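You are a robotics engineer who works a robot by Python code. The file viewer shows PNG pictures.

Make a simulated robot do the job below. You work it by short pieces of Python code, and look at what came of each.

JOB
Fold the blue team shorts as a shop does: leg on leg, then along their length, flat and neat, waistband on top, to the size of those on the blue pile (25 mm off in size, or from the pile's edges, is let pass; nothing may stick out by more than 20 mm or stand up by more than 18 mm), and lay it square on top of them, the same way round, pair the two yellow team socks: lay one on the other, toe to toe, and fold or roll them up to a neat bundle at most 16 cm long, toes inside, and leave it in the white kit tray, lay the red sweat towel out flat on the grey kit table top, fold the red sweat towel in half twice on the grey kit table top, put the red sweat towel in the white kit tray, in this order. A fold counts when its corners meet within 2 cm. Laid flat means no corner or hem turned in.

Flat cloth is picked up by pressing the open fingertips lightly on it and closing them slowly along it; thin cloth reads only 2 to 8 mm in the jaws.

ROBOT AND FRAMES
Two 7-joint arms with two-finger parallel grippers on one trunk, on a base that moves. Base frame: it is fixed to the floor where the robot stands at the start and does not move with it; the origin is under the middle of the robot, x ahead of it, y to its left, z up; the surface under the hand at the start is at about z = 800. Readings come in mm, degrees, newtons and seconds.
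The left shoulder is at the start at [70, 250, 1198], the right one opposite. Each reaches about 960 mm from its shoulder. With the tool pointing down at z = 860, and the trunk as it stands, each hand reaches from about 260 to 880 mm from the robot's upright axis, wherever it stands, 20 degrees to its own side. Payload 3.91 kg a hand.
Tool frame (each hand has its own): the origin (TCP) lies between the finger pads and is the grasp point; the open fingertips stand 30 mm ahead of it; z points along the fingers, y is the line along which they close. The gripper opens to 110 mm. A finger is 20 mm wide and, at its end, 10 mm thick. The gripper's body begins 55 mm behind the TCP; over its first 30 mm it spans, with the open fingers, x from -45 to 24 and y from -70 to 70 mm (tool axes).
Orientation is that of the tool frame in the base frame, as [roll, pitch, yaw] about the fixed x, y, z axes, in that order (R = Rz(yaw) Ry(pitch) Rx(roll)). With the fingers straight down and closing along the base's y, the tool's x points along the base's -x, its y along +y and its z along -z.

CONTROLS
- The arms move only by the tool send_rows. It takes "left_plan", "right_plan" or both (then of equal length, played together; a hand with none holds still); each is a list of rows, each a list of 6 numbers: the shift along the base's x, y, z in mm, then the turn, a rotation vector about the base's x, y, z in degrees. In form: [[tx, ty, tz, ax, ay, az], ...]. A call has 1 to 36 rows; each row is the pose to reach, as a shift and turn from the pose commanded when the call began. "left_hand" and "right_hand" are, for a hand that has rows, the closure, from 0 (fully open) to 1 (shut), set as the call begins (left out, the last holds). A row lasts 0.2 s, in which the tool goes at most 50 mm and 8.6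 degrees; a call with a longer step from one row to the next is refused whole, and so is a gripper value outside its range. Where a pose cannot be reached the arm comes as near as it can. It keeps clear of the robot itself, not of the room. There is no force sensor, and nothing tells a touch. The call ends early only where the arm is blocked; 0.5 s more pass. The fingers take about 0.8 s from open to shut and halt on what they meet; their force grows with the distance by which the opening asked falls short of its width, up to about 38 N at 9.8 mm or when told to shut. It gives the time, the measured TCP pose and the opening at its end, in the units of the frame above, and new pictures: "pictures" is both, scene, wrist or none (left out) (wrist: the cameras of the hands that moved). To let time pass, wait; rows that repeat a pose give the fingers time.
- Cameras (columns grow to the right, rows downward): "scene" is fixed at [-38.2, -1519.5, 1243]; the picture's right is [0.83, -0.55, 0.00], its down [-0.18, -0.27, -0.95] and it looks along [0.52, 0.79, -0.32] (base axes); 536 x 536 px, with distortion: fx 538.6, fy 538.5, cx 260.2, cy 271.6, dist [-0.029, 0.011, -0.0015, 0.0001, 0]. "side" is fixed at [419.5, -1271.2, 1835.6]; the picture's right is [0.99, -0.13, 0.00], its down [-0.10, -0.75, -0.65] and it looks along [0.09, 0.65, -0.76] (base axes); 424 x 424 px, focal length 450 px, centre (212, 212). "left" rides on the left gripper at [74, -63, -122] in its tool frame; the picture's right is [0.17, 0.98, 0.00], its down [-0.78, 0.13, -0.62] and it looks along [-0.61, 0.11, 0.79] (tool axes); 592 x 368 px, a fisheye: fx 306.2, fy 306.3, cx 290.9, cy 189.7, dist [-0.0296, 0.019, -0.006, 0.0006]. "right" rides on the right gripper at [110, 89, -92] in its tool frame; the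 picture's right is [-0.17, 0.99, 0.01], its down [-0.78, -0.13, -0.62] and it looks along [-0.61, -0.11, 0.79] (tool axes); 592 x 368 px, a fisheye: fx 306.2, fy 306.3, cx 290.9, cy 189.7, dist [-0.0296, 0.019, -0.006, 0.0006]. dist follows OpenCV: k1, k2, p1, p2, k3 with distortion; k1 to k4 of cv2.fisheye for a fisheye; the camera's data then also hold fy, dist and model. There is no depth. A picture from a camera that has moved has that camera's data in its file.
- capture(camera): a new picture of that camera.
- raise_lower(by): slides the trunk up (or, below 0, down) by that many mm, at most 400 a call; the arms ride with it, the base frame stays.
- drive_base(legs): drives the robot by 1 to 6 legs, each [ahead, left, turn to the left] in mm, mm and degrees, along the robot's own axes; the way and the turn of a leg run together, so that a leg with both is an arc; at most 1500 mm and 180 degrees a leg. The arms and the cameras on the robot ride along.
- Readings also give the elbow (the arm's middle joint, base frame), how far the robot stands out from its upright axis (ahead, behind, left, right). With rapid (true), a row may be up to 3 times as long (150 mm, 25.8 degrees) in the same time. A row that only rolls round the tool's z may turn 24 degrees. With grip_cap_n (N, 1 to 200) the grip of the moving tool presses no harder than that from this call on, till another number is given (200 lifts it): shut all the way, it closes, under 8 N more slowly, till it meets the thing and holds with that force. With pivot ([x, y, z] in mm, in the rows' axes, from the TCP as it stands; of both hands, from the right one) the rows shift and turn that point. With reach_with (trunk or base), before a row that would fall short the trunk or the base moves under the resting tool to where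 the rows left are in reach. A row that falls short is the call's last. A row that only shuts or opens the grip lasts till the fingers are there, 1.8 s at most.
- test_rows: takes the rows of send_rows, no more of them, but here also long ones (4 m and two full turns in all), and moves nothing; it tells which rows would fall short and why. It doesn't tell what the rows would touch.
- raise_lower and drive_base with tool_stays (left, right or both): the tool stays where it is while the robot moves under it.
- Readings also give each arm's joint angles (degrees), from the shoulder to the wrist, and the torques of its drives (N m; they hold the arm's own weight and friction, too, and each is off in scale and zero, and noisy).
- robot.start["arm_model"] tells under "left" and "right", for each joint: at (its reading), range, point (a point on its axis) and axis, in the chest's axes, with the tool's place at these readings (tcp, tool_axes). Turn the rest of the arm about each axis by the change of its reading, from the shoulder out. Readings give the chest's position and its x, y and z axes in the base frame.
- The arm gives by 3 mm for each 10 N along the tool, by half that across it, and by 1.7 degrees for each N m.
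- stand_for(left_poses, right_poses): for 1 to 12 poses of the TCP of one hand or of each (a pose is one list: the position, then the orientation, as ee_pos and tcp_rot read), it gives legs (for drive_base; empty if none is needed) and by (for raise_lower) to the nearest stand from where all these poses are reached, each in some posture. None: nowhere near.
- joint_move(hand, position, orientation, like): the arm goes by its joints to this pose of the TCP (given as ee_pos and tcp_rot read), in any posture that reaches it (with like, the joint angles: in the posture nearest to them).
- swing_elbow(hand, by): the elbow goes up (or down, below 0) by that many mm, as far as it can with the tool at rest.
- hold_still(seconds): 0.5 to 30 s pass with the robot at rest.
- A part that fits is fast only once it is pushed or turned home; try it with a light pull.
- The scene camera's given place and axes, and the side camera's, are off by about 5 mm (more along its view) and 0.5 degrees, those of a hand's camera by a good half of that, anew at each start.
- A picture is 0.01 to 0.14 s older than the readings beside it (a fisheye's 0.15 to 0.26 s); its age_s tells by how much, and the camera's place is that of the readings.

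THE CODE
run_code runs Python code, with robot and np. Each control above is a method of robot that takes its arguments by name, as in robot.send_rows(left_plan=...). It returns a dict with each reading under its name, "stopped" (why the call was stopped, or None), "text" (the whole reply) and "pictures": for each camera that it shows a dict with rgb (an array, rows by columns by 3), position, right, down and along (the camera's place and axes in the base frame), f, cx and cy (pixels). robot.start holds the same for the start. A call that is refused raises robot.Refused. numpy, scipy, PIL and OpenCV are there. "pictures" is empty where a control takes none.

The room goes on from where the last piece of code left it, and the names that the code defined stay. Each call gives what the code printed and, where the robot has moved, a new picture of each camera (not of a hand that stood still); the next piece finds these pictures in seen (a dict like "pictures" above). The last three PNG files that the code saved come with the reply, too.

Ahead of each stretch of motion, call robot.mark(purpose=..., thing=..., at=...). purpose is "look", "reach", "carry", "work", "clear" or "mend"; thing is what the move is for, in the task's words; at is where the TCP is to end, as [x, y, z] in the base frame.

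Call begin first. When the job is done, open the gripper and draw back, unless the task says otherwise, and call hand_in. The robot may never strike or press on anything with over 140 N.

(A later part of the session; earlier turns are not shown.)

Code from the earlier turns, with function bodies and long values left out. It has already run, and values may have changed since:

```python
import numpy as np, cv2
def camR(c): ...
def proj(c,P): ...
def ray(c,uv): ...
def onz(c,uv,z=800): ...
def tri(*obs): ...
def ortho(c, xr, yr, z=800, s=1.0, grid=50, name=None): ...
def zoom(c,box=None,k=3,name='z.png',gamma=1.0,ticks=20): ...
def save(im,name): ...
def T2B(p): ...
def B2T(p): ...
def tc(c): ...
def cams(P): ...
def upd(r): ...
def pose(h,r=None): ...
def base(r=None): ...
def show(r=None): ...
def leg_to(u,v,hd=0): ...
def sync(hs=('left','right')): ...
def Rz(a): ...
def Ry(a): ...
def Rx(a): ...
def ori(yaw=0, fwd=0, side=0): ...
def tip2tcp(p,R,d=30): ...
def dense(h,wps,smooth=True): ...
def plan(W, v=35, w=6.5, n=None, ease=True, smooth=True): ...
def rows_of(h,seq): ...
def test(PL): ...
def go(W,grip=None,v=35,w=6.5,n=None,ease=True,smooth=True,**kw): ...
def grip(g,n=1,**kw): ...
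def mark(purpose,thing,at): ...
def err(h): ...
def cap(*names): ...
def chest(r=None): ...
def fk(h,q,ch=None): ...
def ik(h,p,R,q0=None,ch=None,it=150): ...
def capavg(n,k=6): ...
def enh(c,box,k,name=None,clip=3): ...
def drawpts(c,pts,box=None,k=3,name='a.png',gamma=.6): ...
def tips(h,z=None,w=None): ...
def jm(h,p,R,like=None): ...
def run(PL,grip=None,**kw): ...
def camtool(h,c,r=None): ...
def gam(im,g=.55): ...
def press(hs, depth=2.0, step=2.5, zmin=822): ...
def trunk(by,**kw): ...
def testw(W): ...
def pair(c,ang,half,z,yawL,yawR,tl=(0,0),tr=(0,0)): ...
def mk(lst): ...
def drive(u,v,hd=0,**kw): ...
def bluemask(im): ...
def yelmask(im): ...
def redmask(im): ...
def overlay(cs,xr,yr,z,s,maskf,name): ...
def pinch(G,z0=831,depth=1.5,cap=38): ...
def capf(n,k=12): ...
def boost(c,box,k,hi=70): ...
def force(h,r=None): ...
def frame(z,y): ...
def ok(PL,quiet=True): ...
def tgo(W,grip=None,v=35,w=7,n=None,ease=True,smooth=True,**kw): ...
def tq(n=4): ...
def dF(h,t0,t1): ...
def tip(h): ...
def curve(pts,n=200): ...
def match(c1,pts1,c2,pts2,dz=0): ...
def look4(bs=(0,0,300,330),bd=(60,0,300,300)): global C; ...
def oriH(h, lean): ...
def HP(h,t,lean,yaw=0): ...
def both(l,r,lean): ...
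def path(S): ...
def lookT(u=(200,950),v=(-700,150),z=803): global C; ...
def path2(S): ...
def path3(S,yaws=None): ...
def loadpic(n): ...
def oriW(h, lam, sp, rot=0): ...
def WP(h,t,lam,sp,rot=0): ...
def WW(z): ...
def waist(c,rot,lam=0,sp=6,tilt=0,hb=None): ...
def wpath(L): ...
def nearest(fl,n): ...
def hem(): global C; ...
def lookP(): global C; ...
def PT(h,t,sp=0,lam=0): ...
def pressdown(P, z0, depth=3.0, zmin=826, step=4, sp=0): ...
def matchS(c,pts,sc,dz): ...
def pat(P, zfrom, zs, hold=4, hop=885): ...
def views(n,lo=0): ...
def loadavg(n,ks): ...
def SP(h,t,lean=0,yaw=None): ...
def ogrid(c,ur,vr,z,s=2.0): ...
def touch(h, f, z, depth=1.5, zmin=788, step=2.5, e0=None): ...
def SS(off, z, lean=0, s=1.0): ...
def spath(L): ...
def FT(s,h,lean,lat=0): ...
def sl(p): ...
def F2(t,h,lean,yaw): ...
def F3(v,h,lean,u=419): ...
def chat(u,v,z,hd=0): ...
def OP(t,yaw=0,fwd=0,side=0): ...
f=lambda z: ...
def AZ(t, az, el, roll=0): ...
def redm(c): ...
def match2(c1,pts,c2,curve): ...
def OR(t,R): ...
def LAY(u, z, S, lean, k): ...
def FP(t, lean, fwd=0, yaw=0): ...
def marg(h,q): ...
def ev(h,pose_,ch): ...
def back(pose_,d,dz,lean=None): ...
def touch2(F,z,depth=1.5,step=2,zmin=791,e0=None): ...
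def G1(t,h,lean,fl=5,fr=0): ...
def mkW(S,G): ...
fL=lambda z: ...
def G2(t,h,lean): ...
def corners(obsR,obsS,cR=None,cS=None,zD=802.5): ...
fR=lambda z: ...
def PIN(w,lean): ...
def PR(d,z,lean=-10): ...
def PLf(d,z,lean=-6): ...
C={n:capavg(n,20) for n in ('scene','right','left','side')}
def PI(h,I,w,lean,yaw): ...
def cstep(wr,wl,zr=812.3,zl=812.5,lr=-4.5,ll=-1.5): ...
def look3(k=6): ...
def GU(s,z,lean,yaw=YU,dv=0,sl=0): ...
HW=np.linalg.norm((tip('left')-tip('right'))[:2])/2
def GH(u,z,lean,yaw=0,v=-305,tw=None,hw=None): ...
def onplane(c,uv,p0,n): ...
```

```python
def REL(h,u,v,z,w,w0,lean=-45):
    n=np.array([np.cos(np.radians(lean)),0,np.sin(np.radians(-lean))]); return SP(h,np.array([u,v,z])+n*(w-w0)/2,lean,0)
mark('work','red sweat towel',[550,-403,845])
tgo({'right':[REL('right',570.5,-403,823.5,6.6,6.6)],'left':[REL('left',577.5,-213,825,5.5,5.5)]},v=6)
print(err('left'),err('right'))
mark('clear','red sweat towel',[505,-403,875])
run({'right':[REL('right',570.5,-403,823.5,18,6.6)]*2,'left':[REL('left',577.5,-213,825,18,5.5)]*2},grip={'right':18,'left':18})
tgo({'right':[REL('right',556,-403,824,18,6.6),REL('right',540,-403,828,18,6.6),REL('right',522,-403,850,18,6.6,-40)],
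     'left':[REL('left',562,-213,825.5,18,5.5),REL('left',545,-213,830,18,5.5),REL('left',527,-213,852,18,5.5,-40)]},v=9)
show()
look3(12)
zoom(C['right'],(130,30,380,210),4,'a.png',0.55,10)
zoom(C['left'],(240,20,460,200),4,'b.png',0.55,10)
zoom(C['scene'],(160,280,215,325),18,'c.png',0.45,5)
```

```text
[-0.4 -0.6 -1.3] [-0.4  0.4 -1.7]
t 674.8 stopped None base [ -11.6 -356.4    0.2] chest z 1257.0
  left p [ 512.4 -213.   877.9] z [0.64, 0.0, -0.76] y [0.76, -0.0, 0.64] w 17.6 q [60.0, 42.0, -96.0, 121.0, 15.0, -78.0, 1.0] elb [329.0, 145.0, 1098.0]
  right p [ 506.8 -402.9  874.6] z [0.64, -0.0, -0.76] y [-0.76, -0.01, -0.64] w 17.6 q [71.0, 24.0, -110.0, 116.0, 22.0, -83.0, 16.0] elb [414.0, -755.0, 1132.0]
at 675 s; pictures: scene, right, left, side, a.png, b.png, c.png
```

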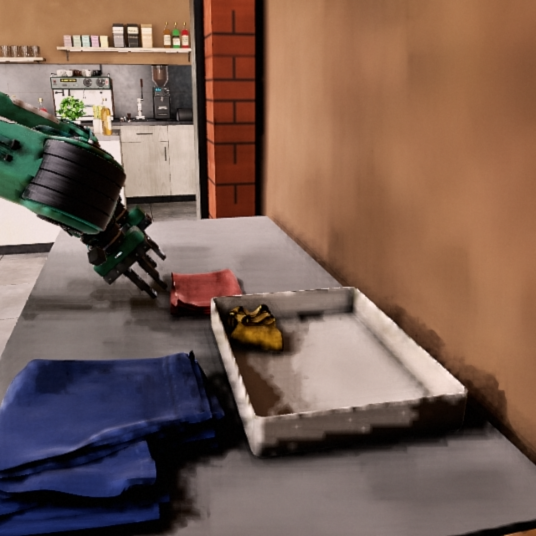

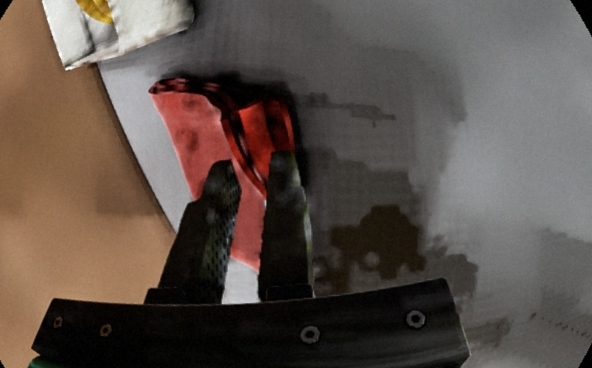

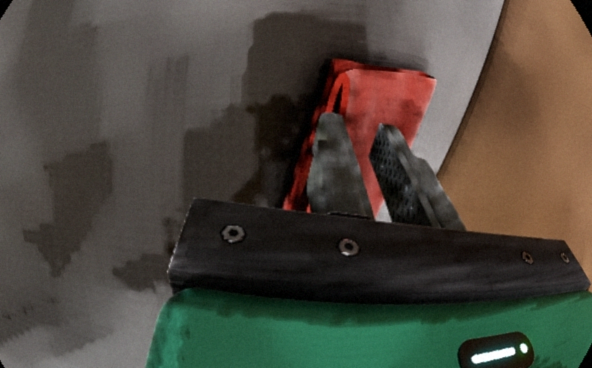

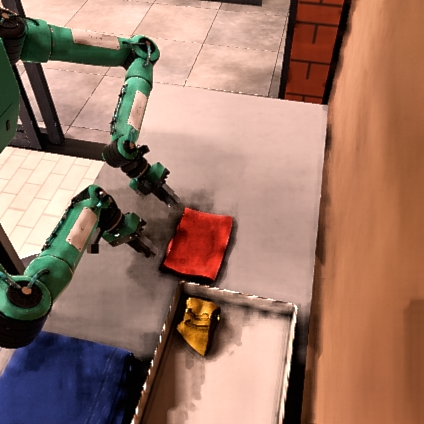

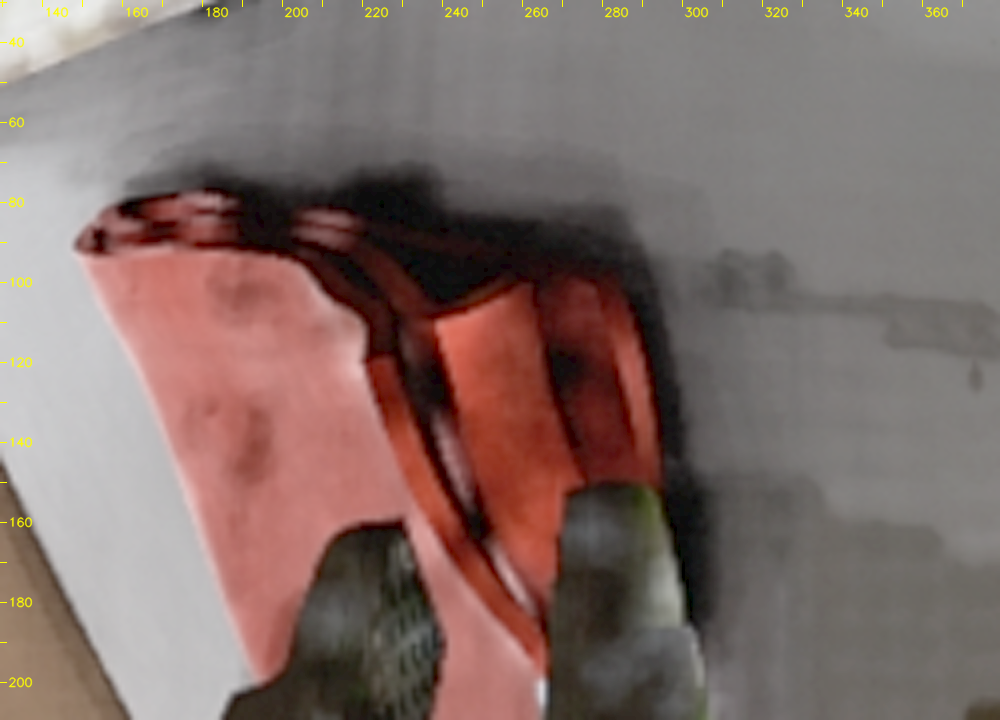

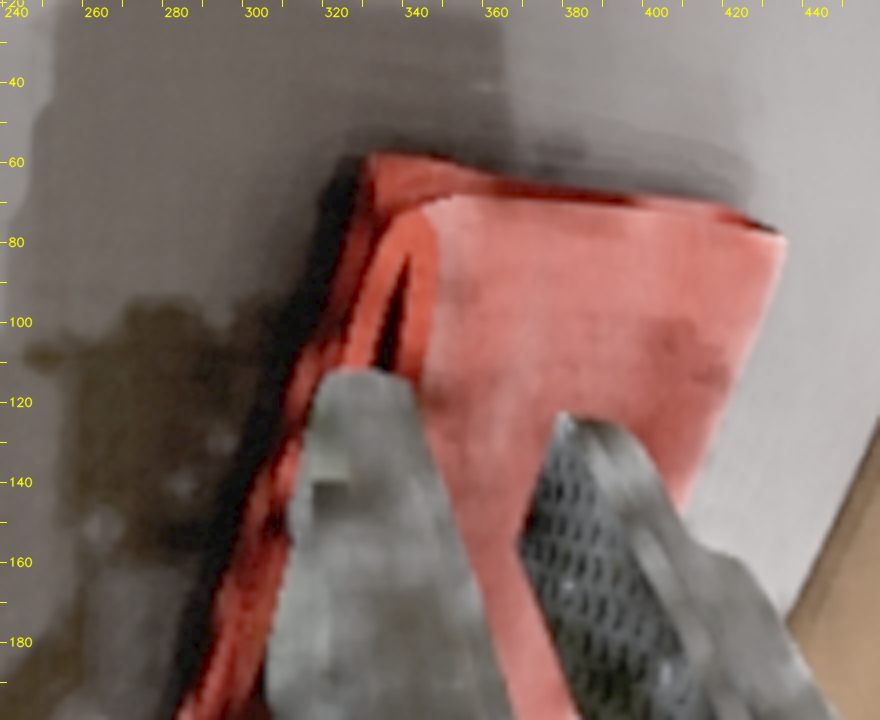

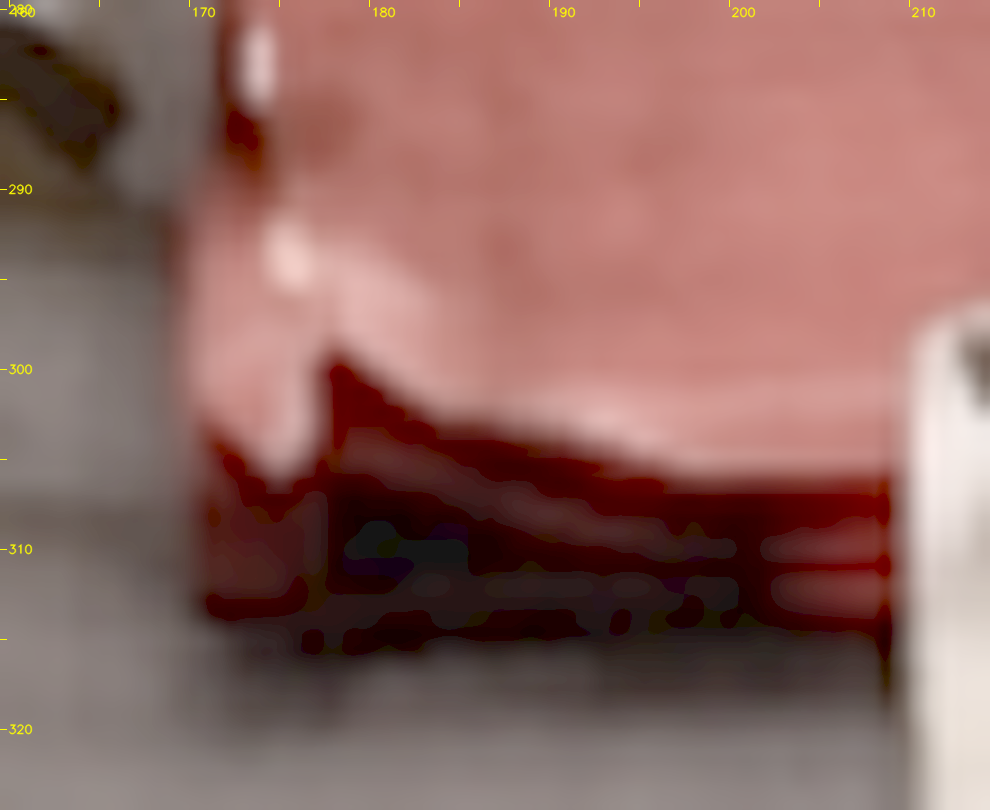

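```python
C['side']=capavg('side',12)
off=np.array([0.4,-6.5])
for nm,uv in (('Ccorner',(224,119)),('Bcrest',(237,110)),('Btip',(262,100)),('Acorner',(281,100)),('Bedge2',(272,140))):
    print(nm)
    for z in (802,806,810,815,820,826,832):
        P=np.ravel(onz(C['right'],uv,z)); print('    ',P.round(1),(np.ravel(proj(C['scene'],P))+off).round(1))
zoom(C['right'],(195,75,305,185),9,'a.png',0.4,10)
zoom(C['side'],(150,235,205,285),18,'b.png',0.6,5)
zoom(C['scene'],(160,280,200,322),22,'c.png',0.75,5)
```

```text
Ccorner
     [ 619.4 -395.8  802. ] [206.8 304.6]
     [ 613.1 -398.6  806. ] [203.9 303.6]
     [ 606.8 -401.4  810. ] [201.1 302.6]
     [ 599. -405.  815.] [197.4 301.3]
     [ 591.1 -408.5  820. ] [193.7 300. ]
     [ 581.7 -412.8  826. ] [189.2 298.5]
     [ 572.3 -417.1  832. ] [184.7 296.9]
Bcrest
     [ 598.8 -406.2  802. ] [197.6 307.3]
     [ 593.2 -408.7  806. ] [195.  306.3]
     [ 587.6 -411.2  810. ] [192.3 305.2]
     [ 580.6 -414.3  815. ] [189.  303.8]
     [ 573.5 -417.4  820. ] [185.6 302.4]
     [ 565.1 -421.2  826. ] [181.4 300.7]
     [ 556.7 -425.   832. ] [177.3 299. ]
Btip
     [ 568.8 -417.2  802. ] [183.6 310.7]
     [ 564.1 -419.3  806. ] [181.3 309.5]
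     [ 559.5 -421.5  810. ] [179.  308.3]
     [ 553.7 -424.2  815. ] [176.1 306.8]
     [ 547.9 -426.8  820. ] [173.2 305.3]
     [ 540.9 -430.1  826. ] [169.7 303.4]
     [ 533.9 -433.3  832. ] [166.1 301.6]
Acorner
     [ 551.4 -419.   802. ] [175.1 311.8]
     [ 547.3 -421.1  806. ] [173.1 310.6]
     [ 543.2 -423.2  810. ] [171.  309.4]
     [ 538.1 -425.8  815. ] [168.4 307.8]
     [ 533.  -428.4  820. ] [165.8 306.2]
     [ 526.9 -431.5  826. ] [162.6 304.3]
     [ 520.7 -434.7  832. ] [159.4 302.4]
Bedge2
     [ 568.  -386.8  802. ] [181.9 305.1]
     [ 563.4 -389.9  806. ] [179.7 304.1]
     [ 558.8 -393.1  810. ] [177.5 303.1]
     [ 553. -397.  815.] [174.7 301.8]
     [ 547.2 -400.9  820. ] [171.9 300.5]
     [ 540.3 -405.6  826. ] [168.5 298.9]
     [ 533.3 -410.3  832. ] [165.  297.3]
at 675 s; pictures: a.png, b.png, c.png
```

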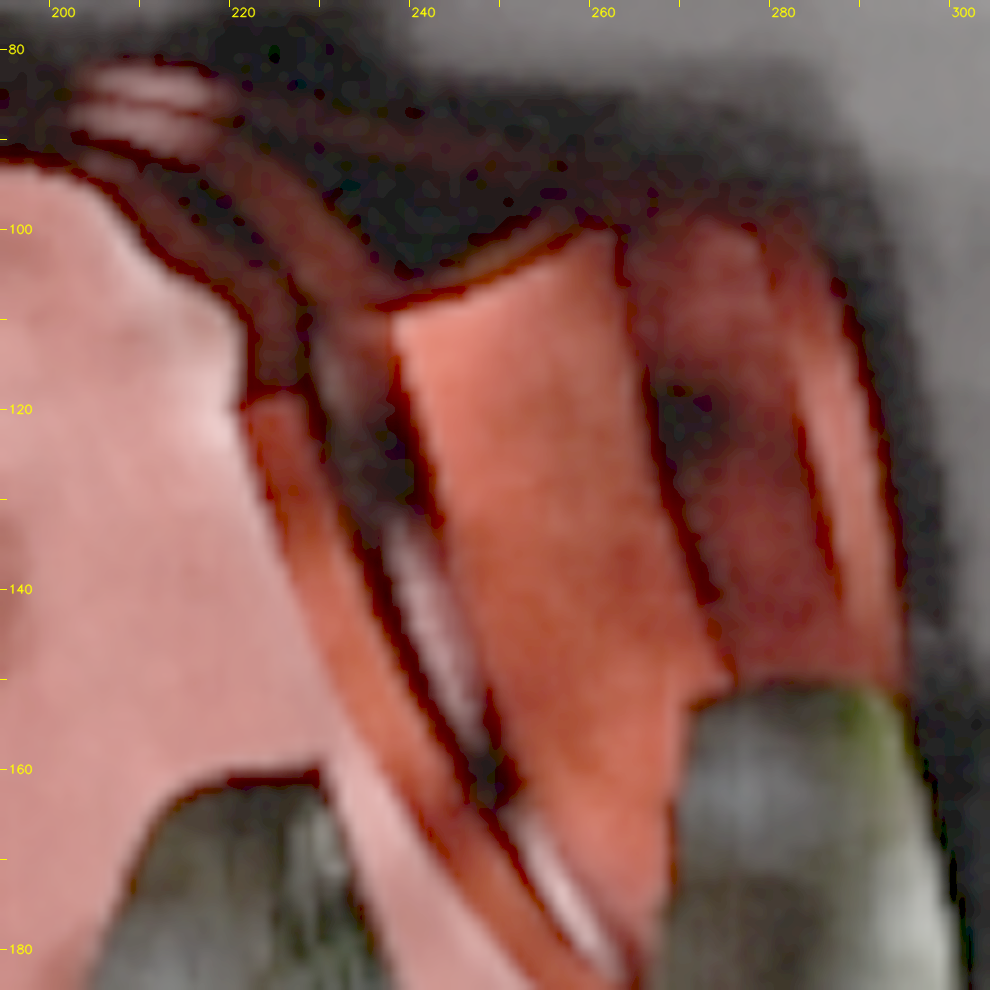

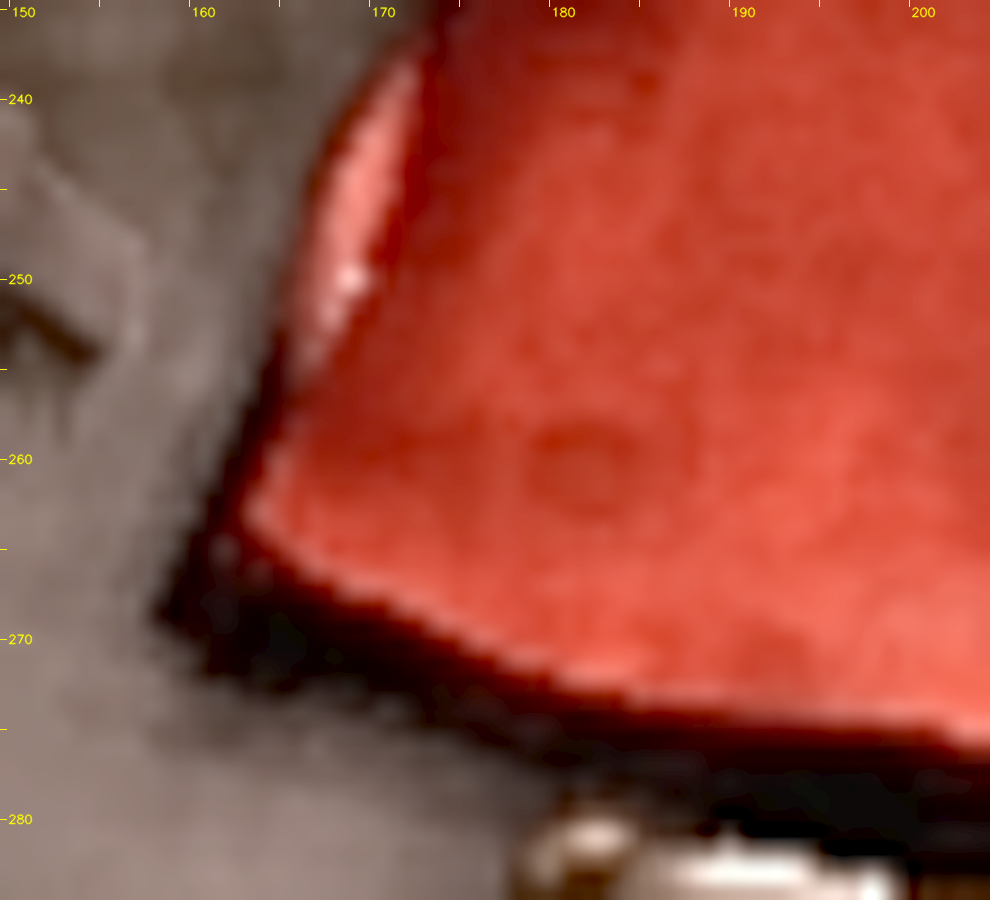

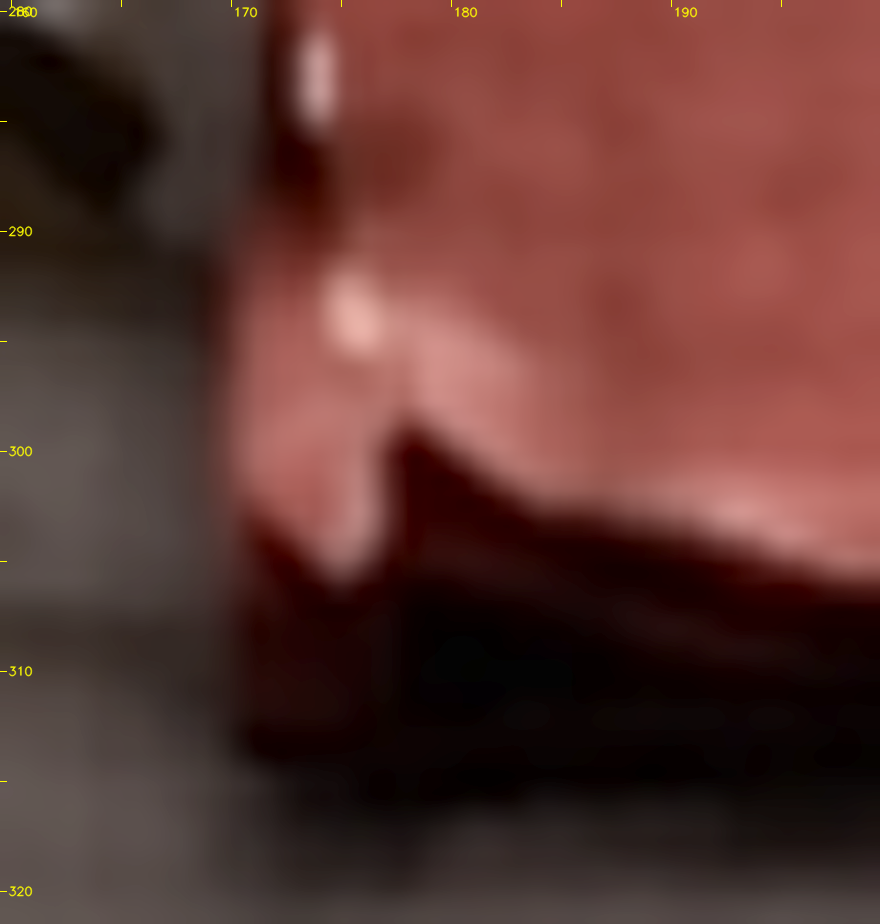

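```python
mark('work','red sweat towel',[562,-409,884])
tgo({'right':[SP('right',[535,-406,862],-25,0),SP('right',[564,-409,856],-5,0)],'left':[SP('left',[540,-208,862],-25,0),SP('left',[566,-204,852],-5,0)]},grip={'right':0,'left':0},v=16)
show()
look3(12)
zoom(C['right'],(170,60,370,230),5,'a.png',0.5,10)
zoom(C['left'],(240,30,460,210),4,'b.png',0.55,10)
zoom(C['scene'],(160,275,215,325),18,'c.png',0.45,5)
```

```text
t 676.6 stopped None base [ -11.6 -356.4    0.2] chest z 1256.6
  left p [ 563.  -204.7  881.2] z [0.09, -0.0, -1.0] y [1.0, -0.0, 0.09] w 0.0 q [68.0, 37.0, -89.0, 101.0, 66.0, -79.0, -24.0] elb [370.0, 118.0, 1136.0]
  right p [ 561.3 -408.6  884.6] z [0.09, 0.0, -1.0] y [-1.0, -0.0, -0.09] w 0.0 q [76.0, 24.0, -99.0, 96.0, 71.0, -76.0, -14.0] elb [427.0, -750.0, 1166.0]
at 677 s; pictures: scene, right, left, side, a.png, b.png, c.png
```

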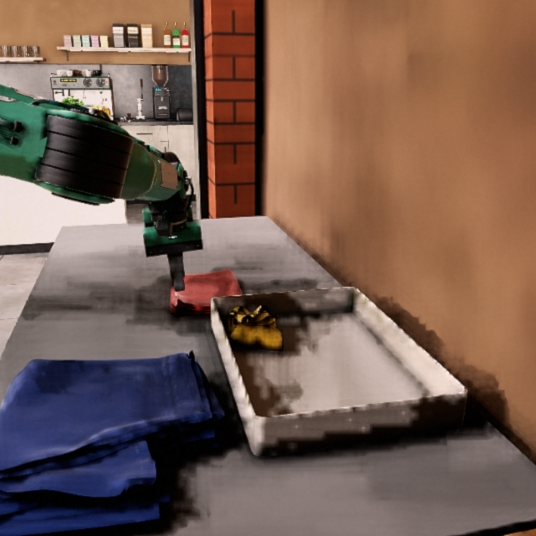

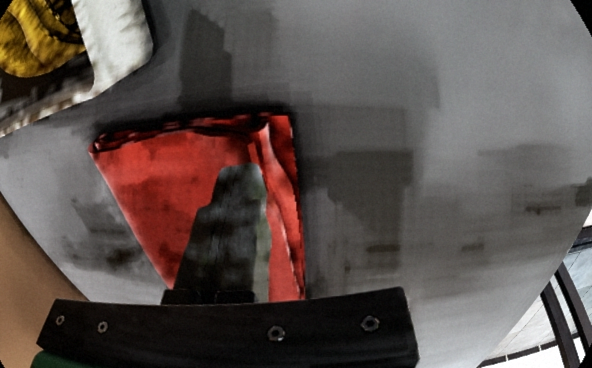

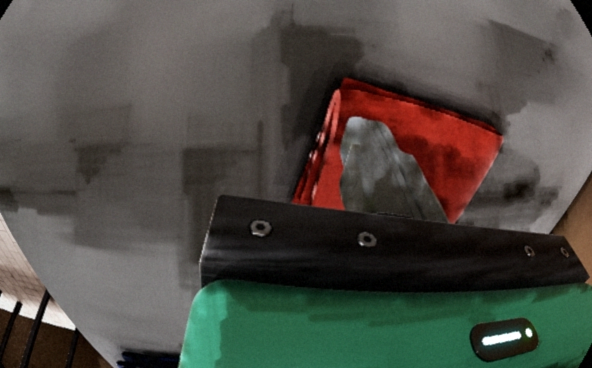

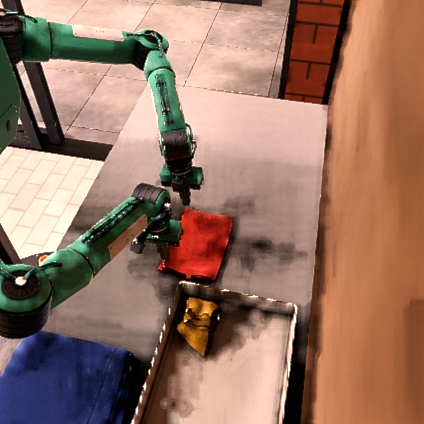

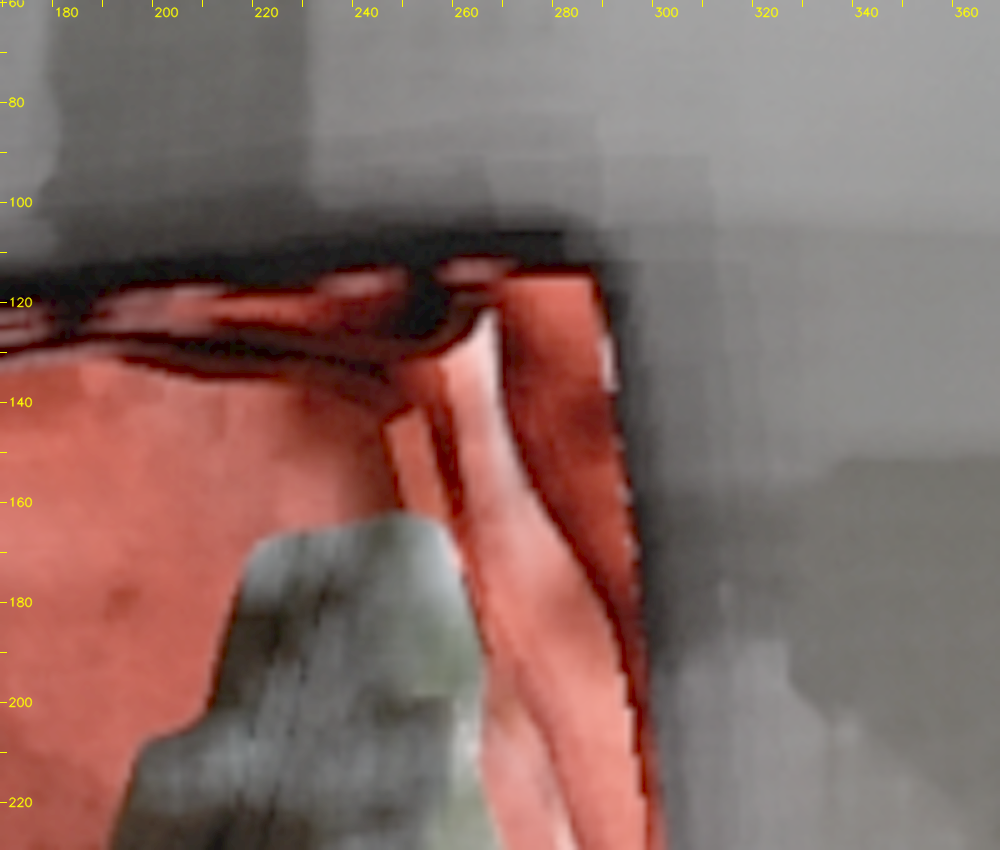

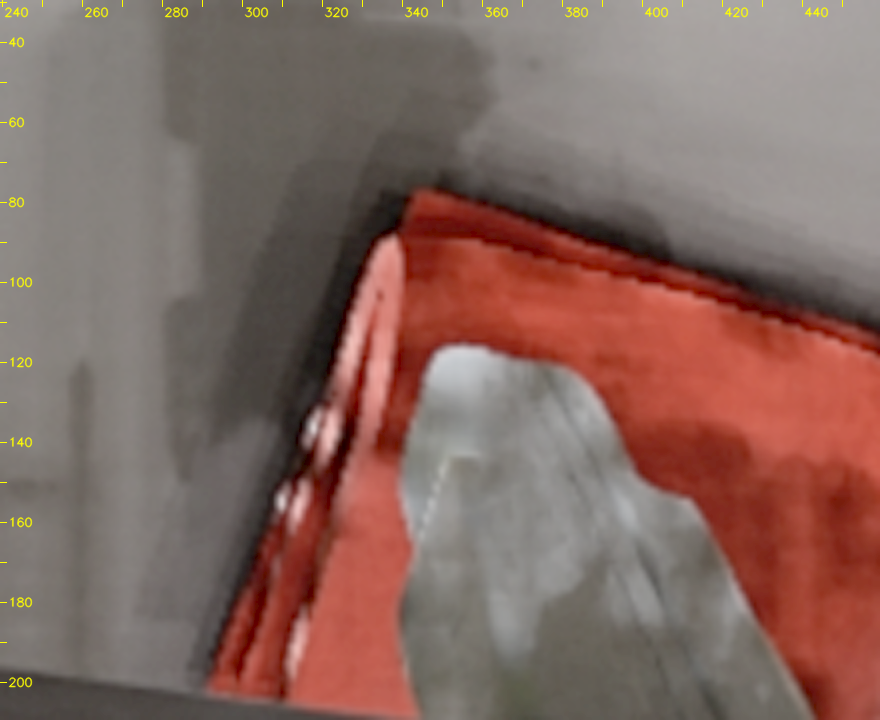

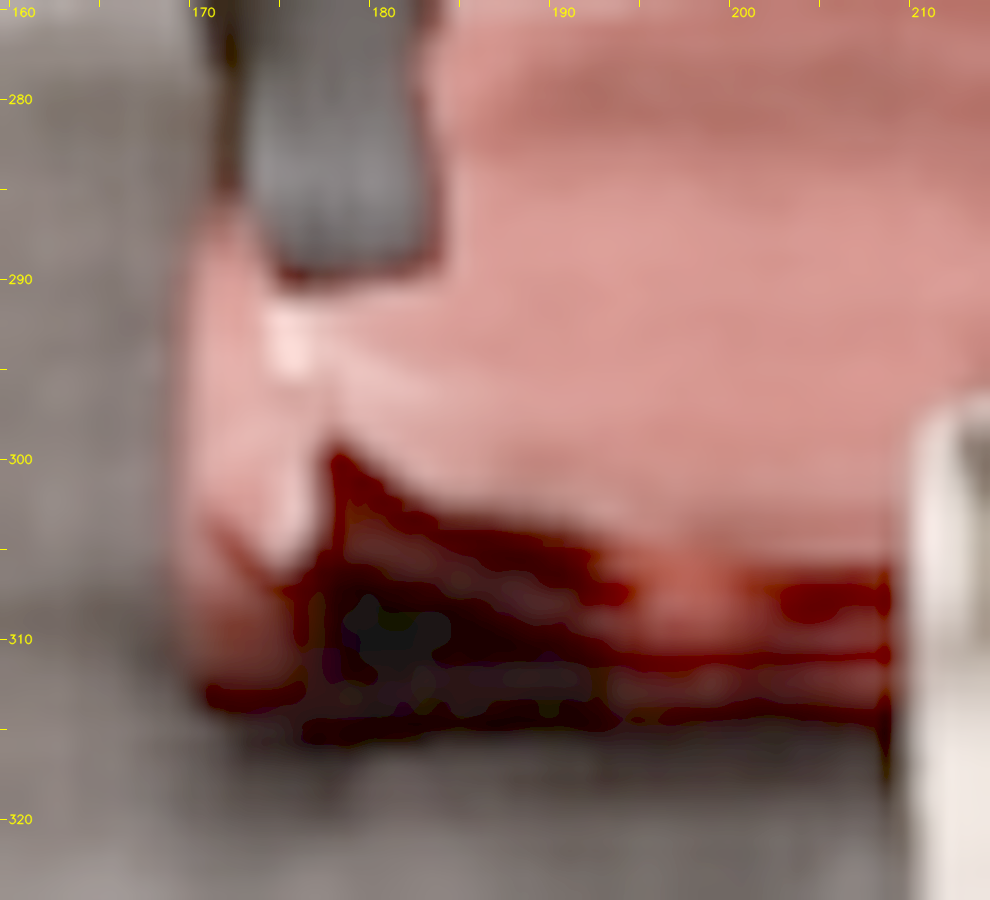

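```python
rays={'C':((619.4,-395.8,802),(572.3,-417.1,832),(250,143)),'crest':((598.8,-406.2,802),(556.7,-425,832),(257,131)),'tip':((568.8,-417.2,802),(533.9,-433.3,832),(267,121)),'A':((551.4,-419,802),(520.7,-434.7,832),(288,114))}
def cross2(a0,a1,b0,b1):
    a0,a1,b0,b1=map(lambda x:np.array(x,float),(a0,a1,b0,b1)); A=np.c_[a1-a0,-(b1-b0)]; t=np.linalg.lstsq(A,b0-a0,rcond=None)[0]; p=a0+t[0]*(a1-a0); q=b0+t[1]*(b1-b0); return (p+q)/2,np.linalg.norm(p-q)
for k,(a0,a1,uv) in rays.items():
    P,e=cross2(a0,a1,np.ravel(onz(C['right'],uv,800)),np.ravel(onz(C['right'],uv,830))); print(k,P.round(1),round(e,1),np.ravel(proj(C['scene'],P)).round(1))
for uv,z in (((272,150),815),((291,182),812),((296,220),810),((266,190),825),((284,225),818)): print(uv,np.ravel(onz(C['right'],uv,z)).round(1))
for uv,z in (((343,77),805),((337,92),822),((298,198),810),((311,198),816),((292,200),805)): print(uv,np.ravel(onz(C['left'],uv,z)).round(1))
```

```text
C [ 560.8 -422.6  839.2] 0.7 [178.6 301.6]
crest [ 557.8 -425.   831. ] 1.0 [177.5 305.9]
tip [ 555.4 -423.1  813.6] 0.5 [176.6 313.7]
A [ 542.7 -423.8  810.4] 0.8 [170.4 315.8]
(272, 150) [ 556.2 -403.3  815. ]
(291, 182) [ 549.3 -375.   812. ]
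(296, 220) [ 552.1 -337.2  810. ]
(266, 190) [ 563.8 -379.9  825. ]
(284, 225) [ 560.  -340.5  818. ]
(343, 77) [ 565.2 -185.7  805. ]
(337, 92) [ 558.6 -190.7  822. ]
(298, 198) [ 554.  -281.4  810. ]
(311, 198) [ 562.  -275.5  816. ]
(292, 200) [ 551. -288.  805.]
at 677 s; pictures: none, as the robot has not moved
```

```python
RP=lambda u,z,v=-410,lean=-5: SP('right',[u,v,z],lean,0)
LP=lambda u,z,v=-204,lean=-5: SP('left',[u,v,z],lean,0)
mark('work','red sweat towel',[568,-410,850])
tgo({'right':[RP(563,840),RP(563,829)],'left':[LP(570,830),LP(571,815)]},v=10)
print(err('left'),err('right'))
tgo({'right':[RP(566,826.5),RP(570,824.5)]},v=4)
print(err('left'),err('right'))
def lookR():
    look3(10)
    zoom(C['right'],(180,90,340,230),6,'a.png',0.5,10)
    zoom(C['scene'],(160,285,215,325),18,'c.png',0.45,5)
lookR()
```

```text
[-0.1 -0.6 -1.2] [ 0. -1. -2.]
[-0.1 -0.4 -1.2] [ 0.1 -0.3 -2. ]
at 679 s; pictures: scene, right, left, side, a.png, c.png
```

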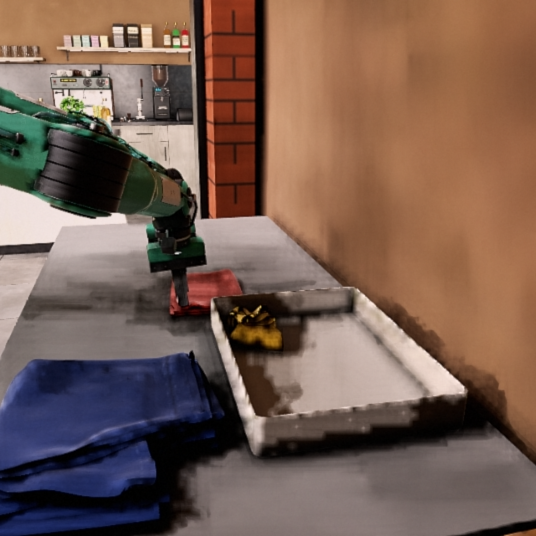

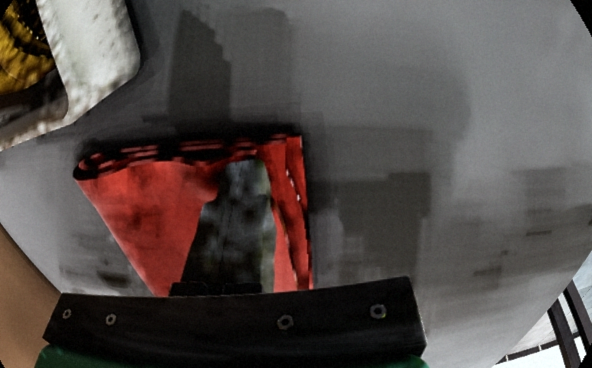

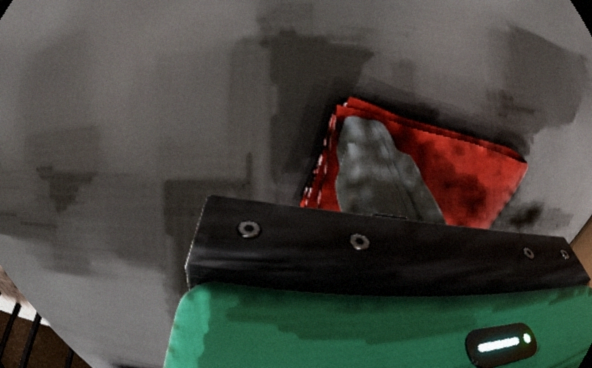

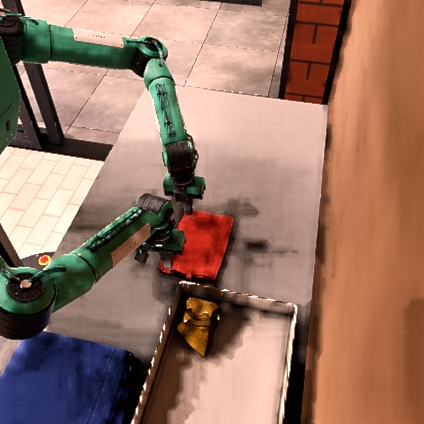

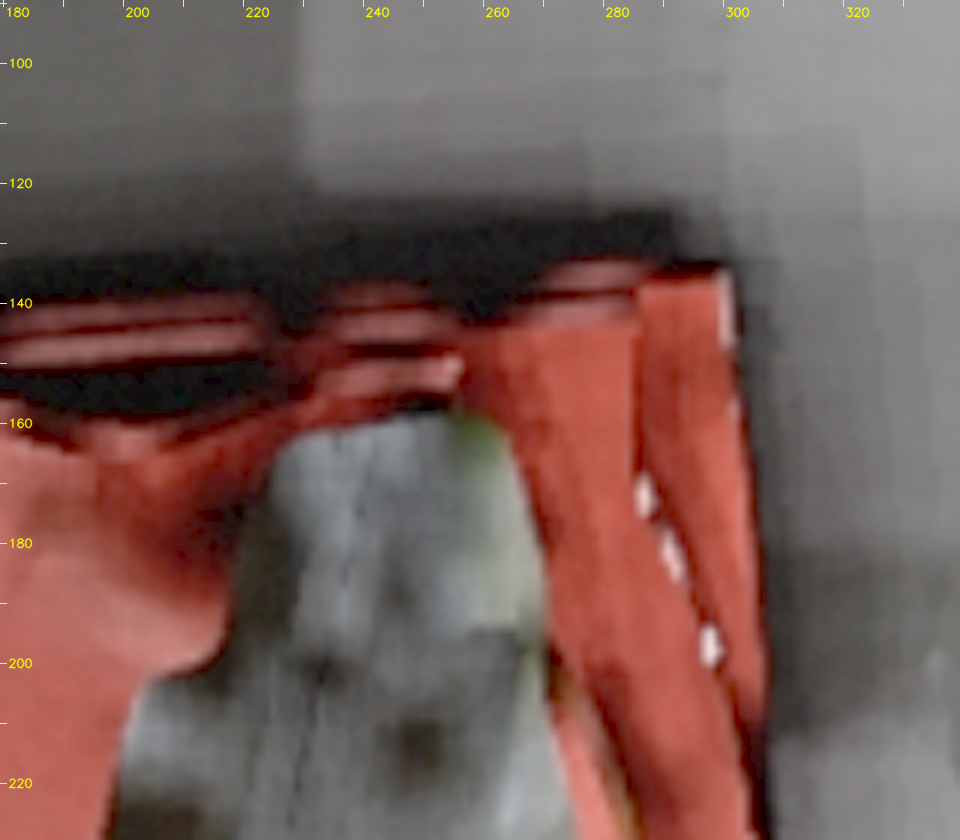

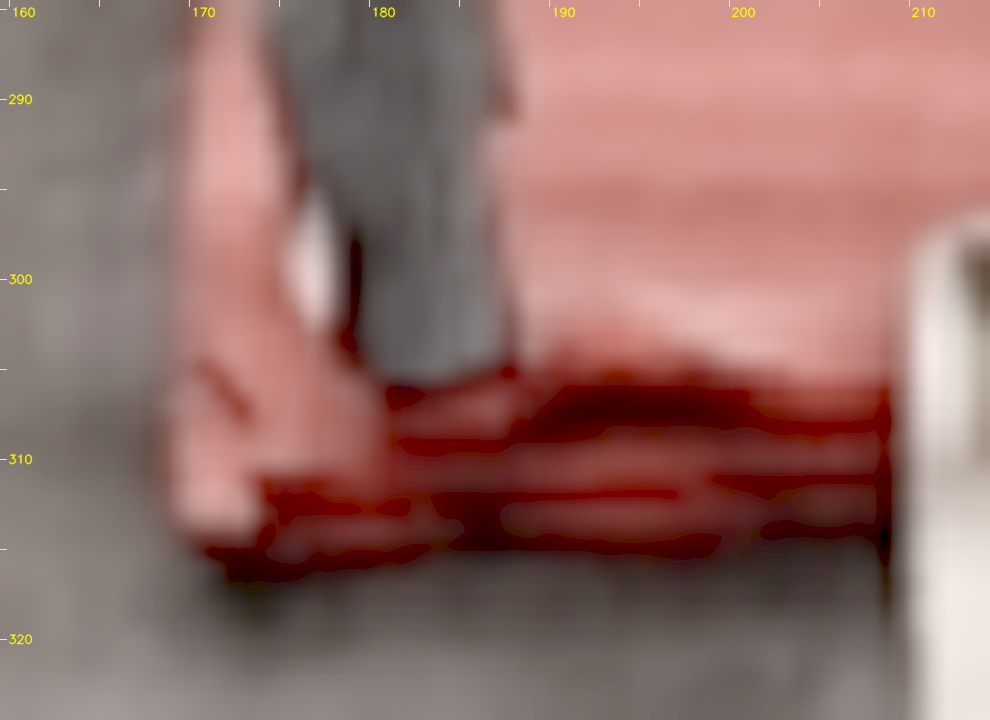

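```python
tgo({'right':[RP(566,821.5),RP(559.5,819.5)]},v=4)
print(err('left'),err('right'))
lookR()
```

```text
[-0.  -0.3 -1.2] [ 0.4 -0.6 -1.7]
at 681 s; pictures: scene, right, side, a.png, c.png
```

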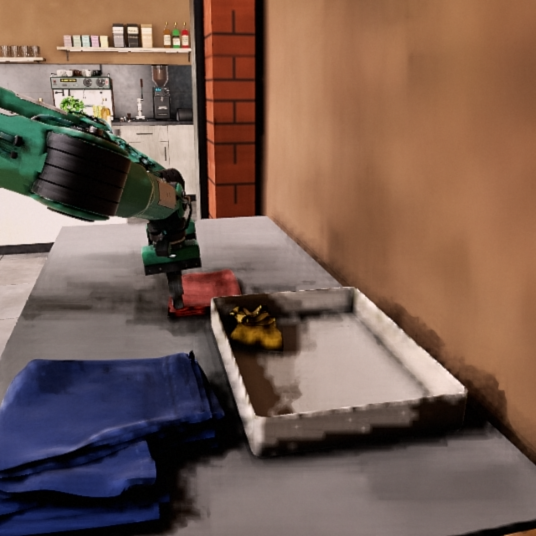

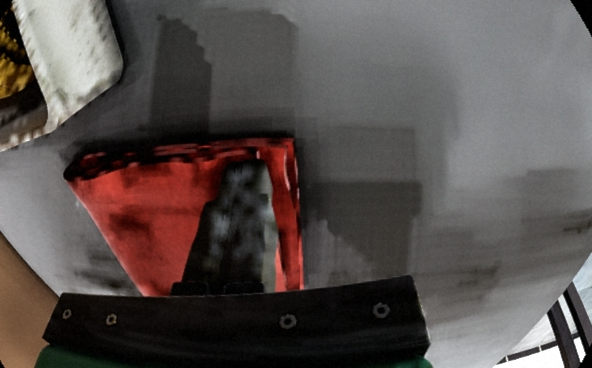

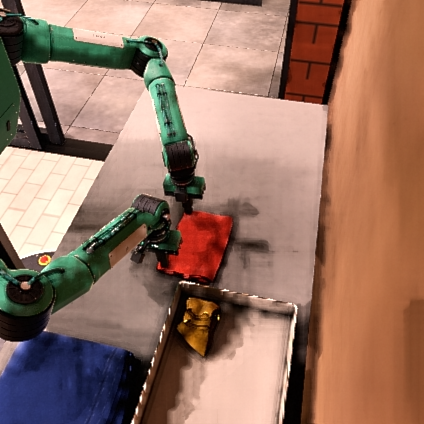

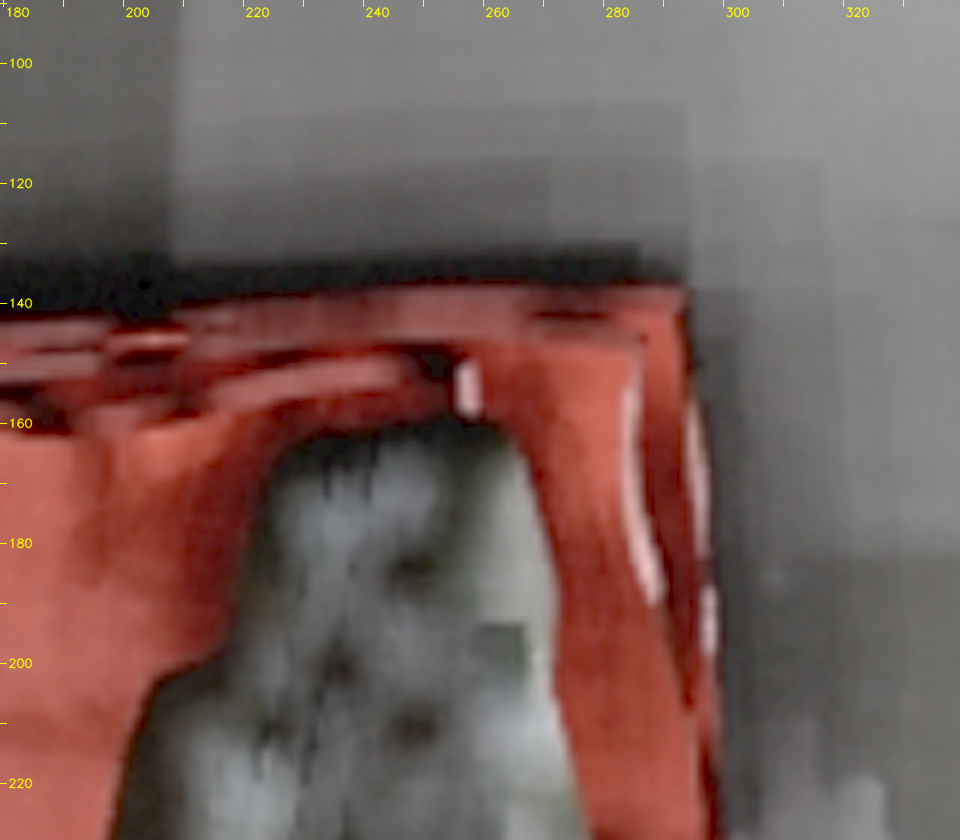

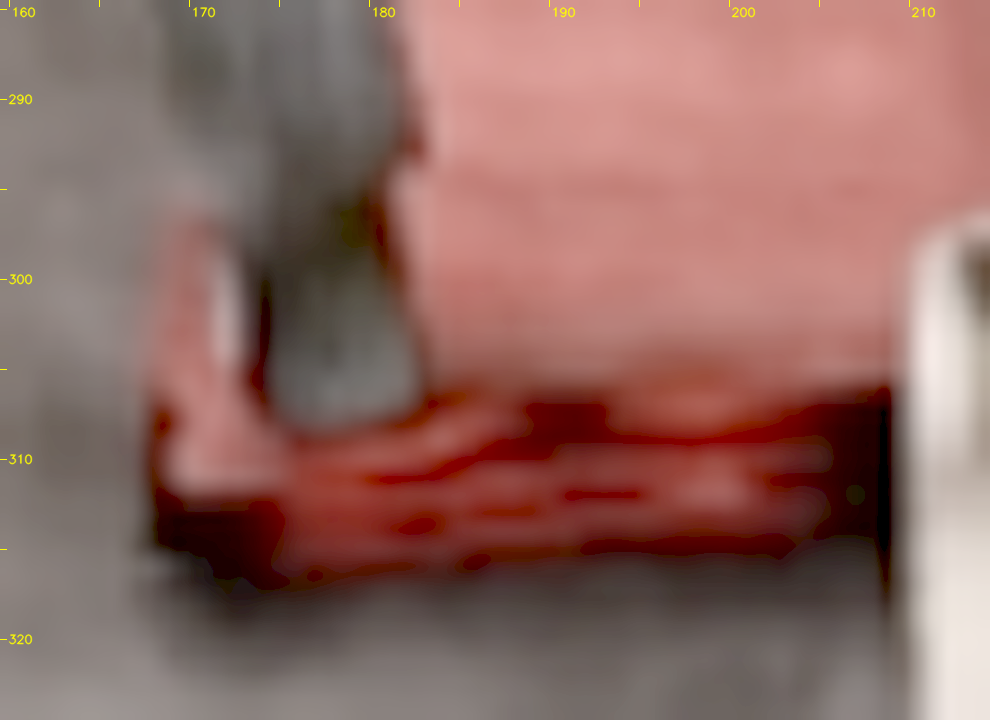

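```python
e0={h:err(h)[2] for h in ('left','right')}
zz=touch2({'right':lambda z:RP(559,z,-410,-2),'left':lambda z:LP(571,z)},{'right':814.5,'left':812.5},depth=1.5,step=1.5,zmin=809,e0=e0)
mark('clear','red sweat towel',[585,-408,885])
tgo({'right':[RP(560,830,-410,-2),RP(590,858,-406,-2)],'left':[LP(572,830),LP(598,858,-208,-2)]},v=14)
show()
look3(14)
zoom(C['right'],(250,80,350,160),10,'a.png',0.5,10)
zoom(C['left'],(220,30,480,210),4,'b.png',0.55,10)
zoom(C['scene'],(160,290,215,325),18,'c.png',0.45,5)
```

```text
{'right': 811.5, 'left': 808.0} {'right': np.float64(1.8), 'left': np.float64(2.2)}
t 684.9 stopped None base [ -11.6 -356.4    0.2] chest z 1256.3
  left p [ 597.2 -208.   886.4] z [0.03, 0.0, -1.0] y [1.0, -0.0, 0.03] w 0.0 q [69.0, 34.0, -87.0, 92.0, 71.0, -81.0, -30.0] elb [385.0, 97.0, 1136.0]
  right p [ 589.6 -406.3  886.2] z [0.03, -0.0, -1.0] y [-1.0, -0.0, -0.03] w 0.0 q [77.0, 21.0, -98.0, 88.0, 76.0, -76.0, -21.0] elb [432.0, -735.0, 1167.0]
at 685 s; pictures: scene, right, left, side, a.png, b.png, c.png
```

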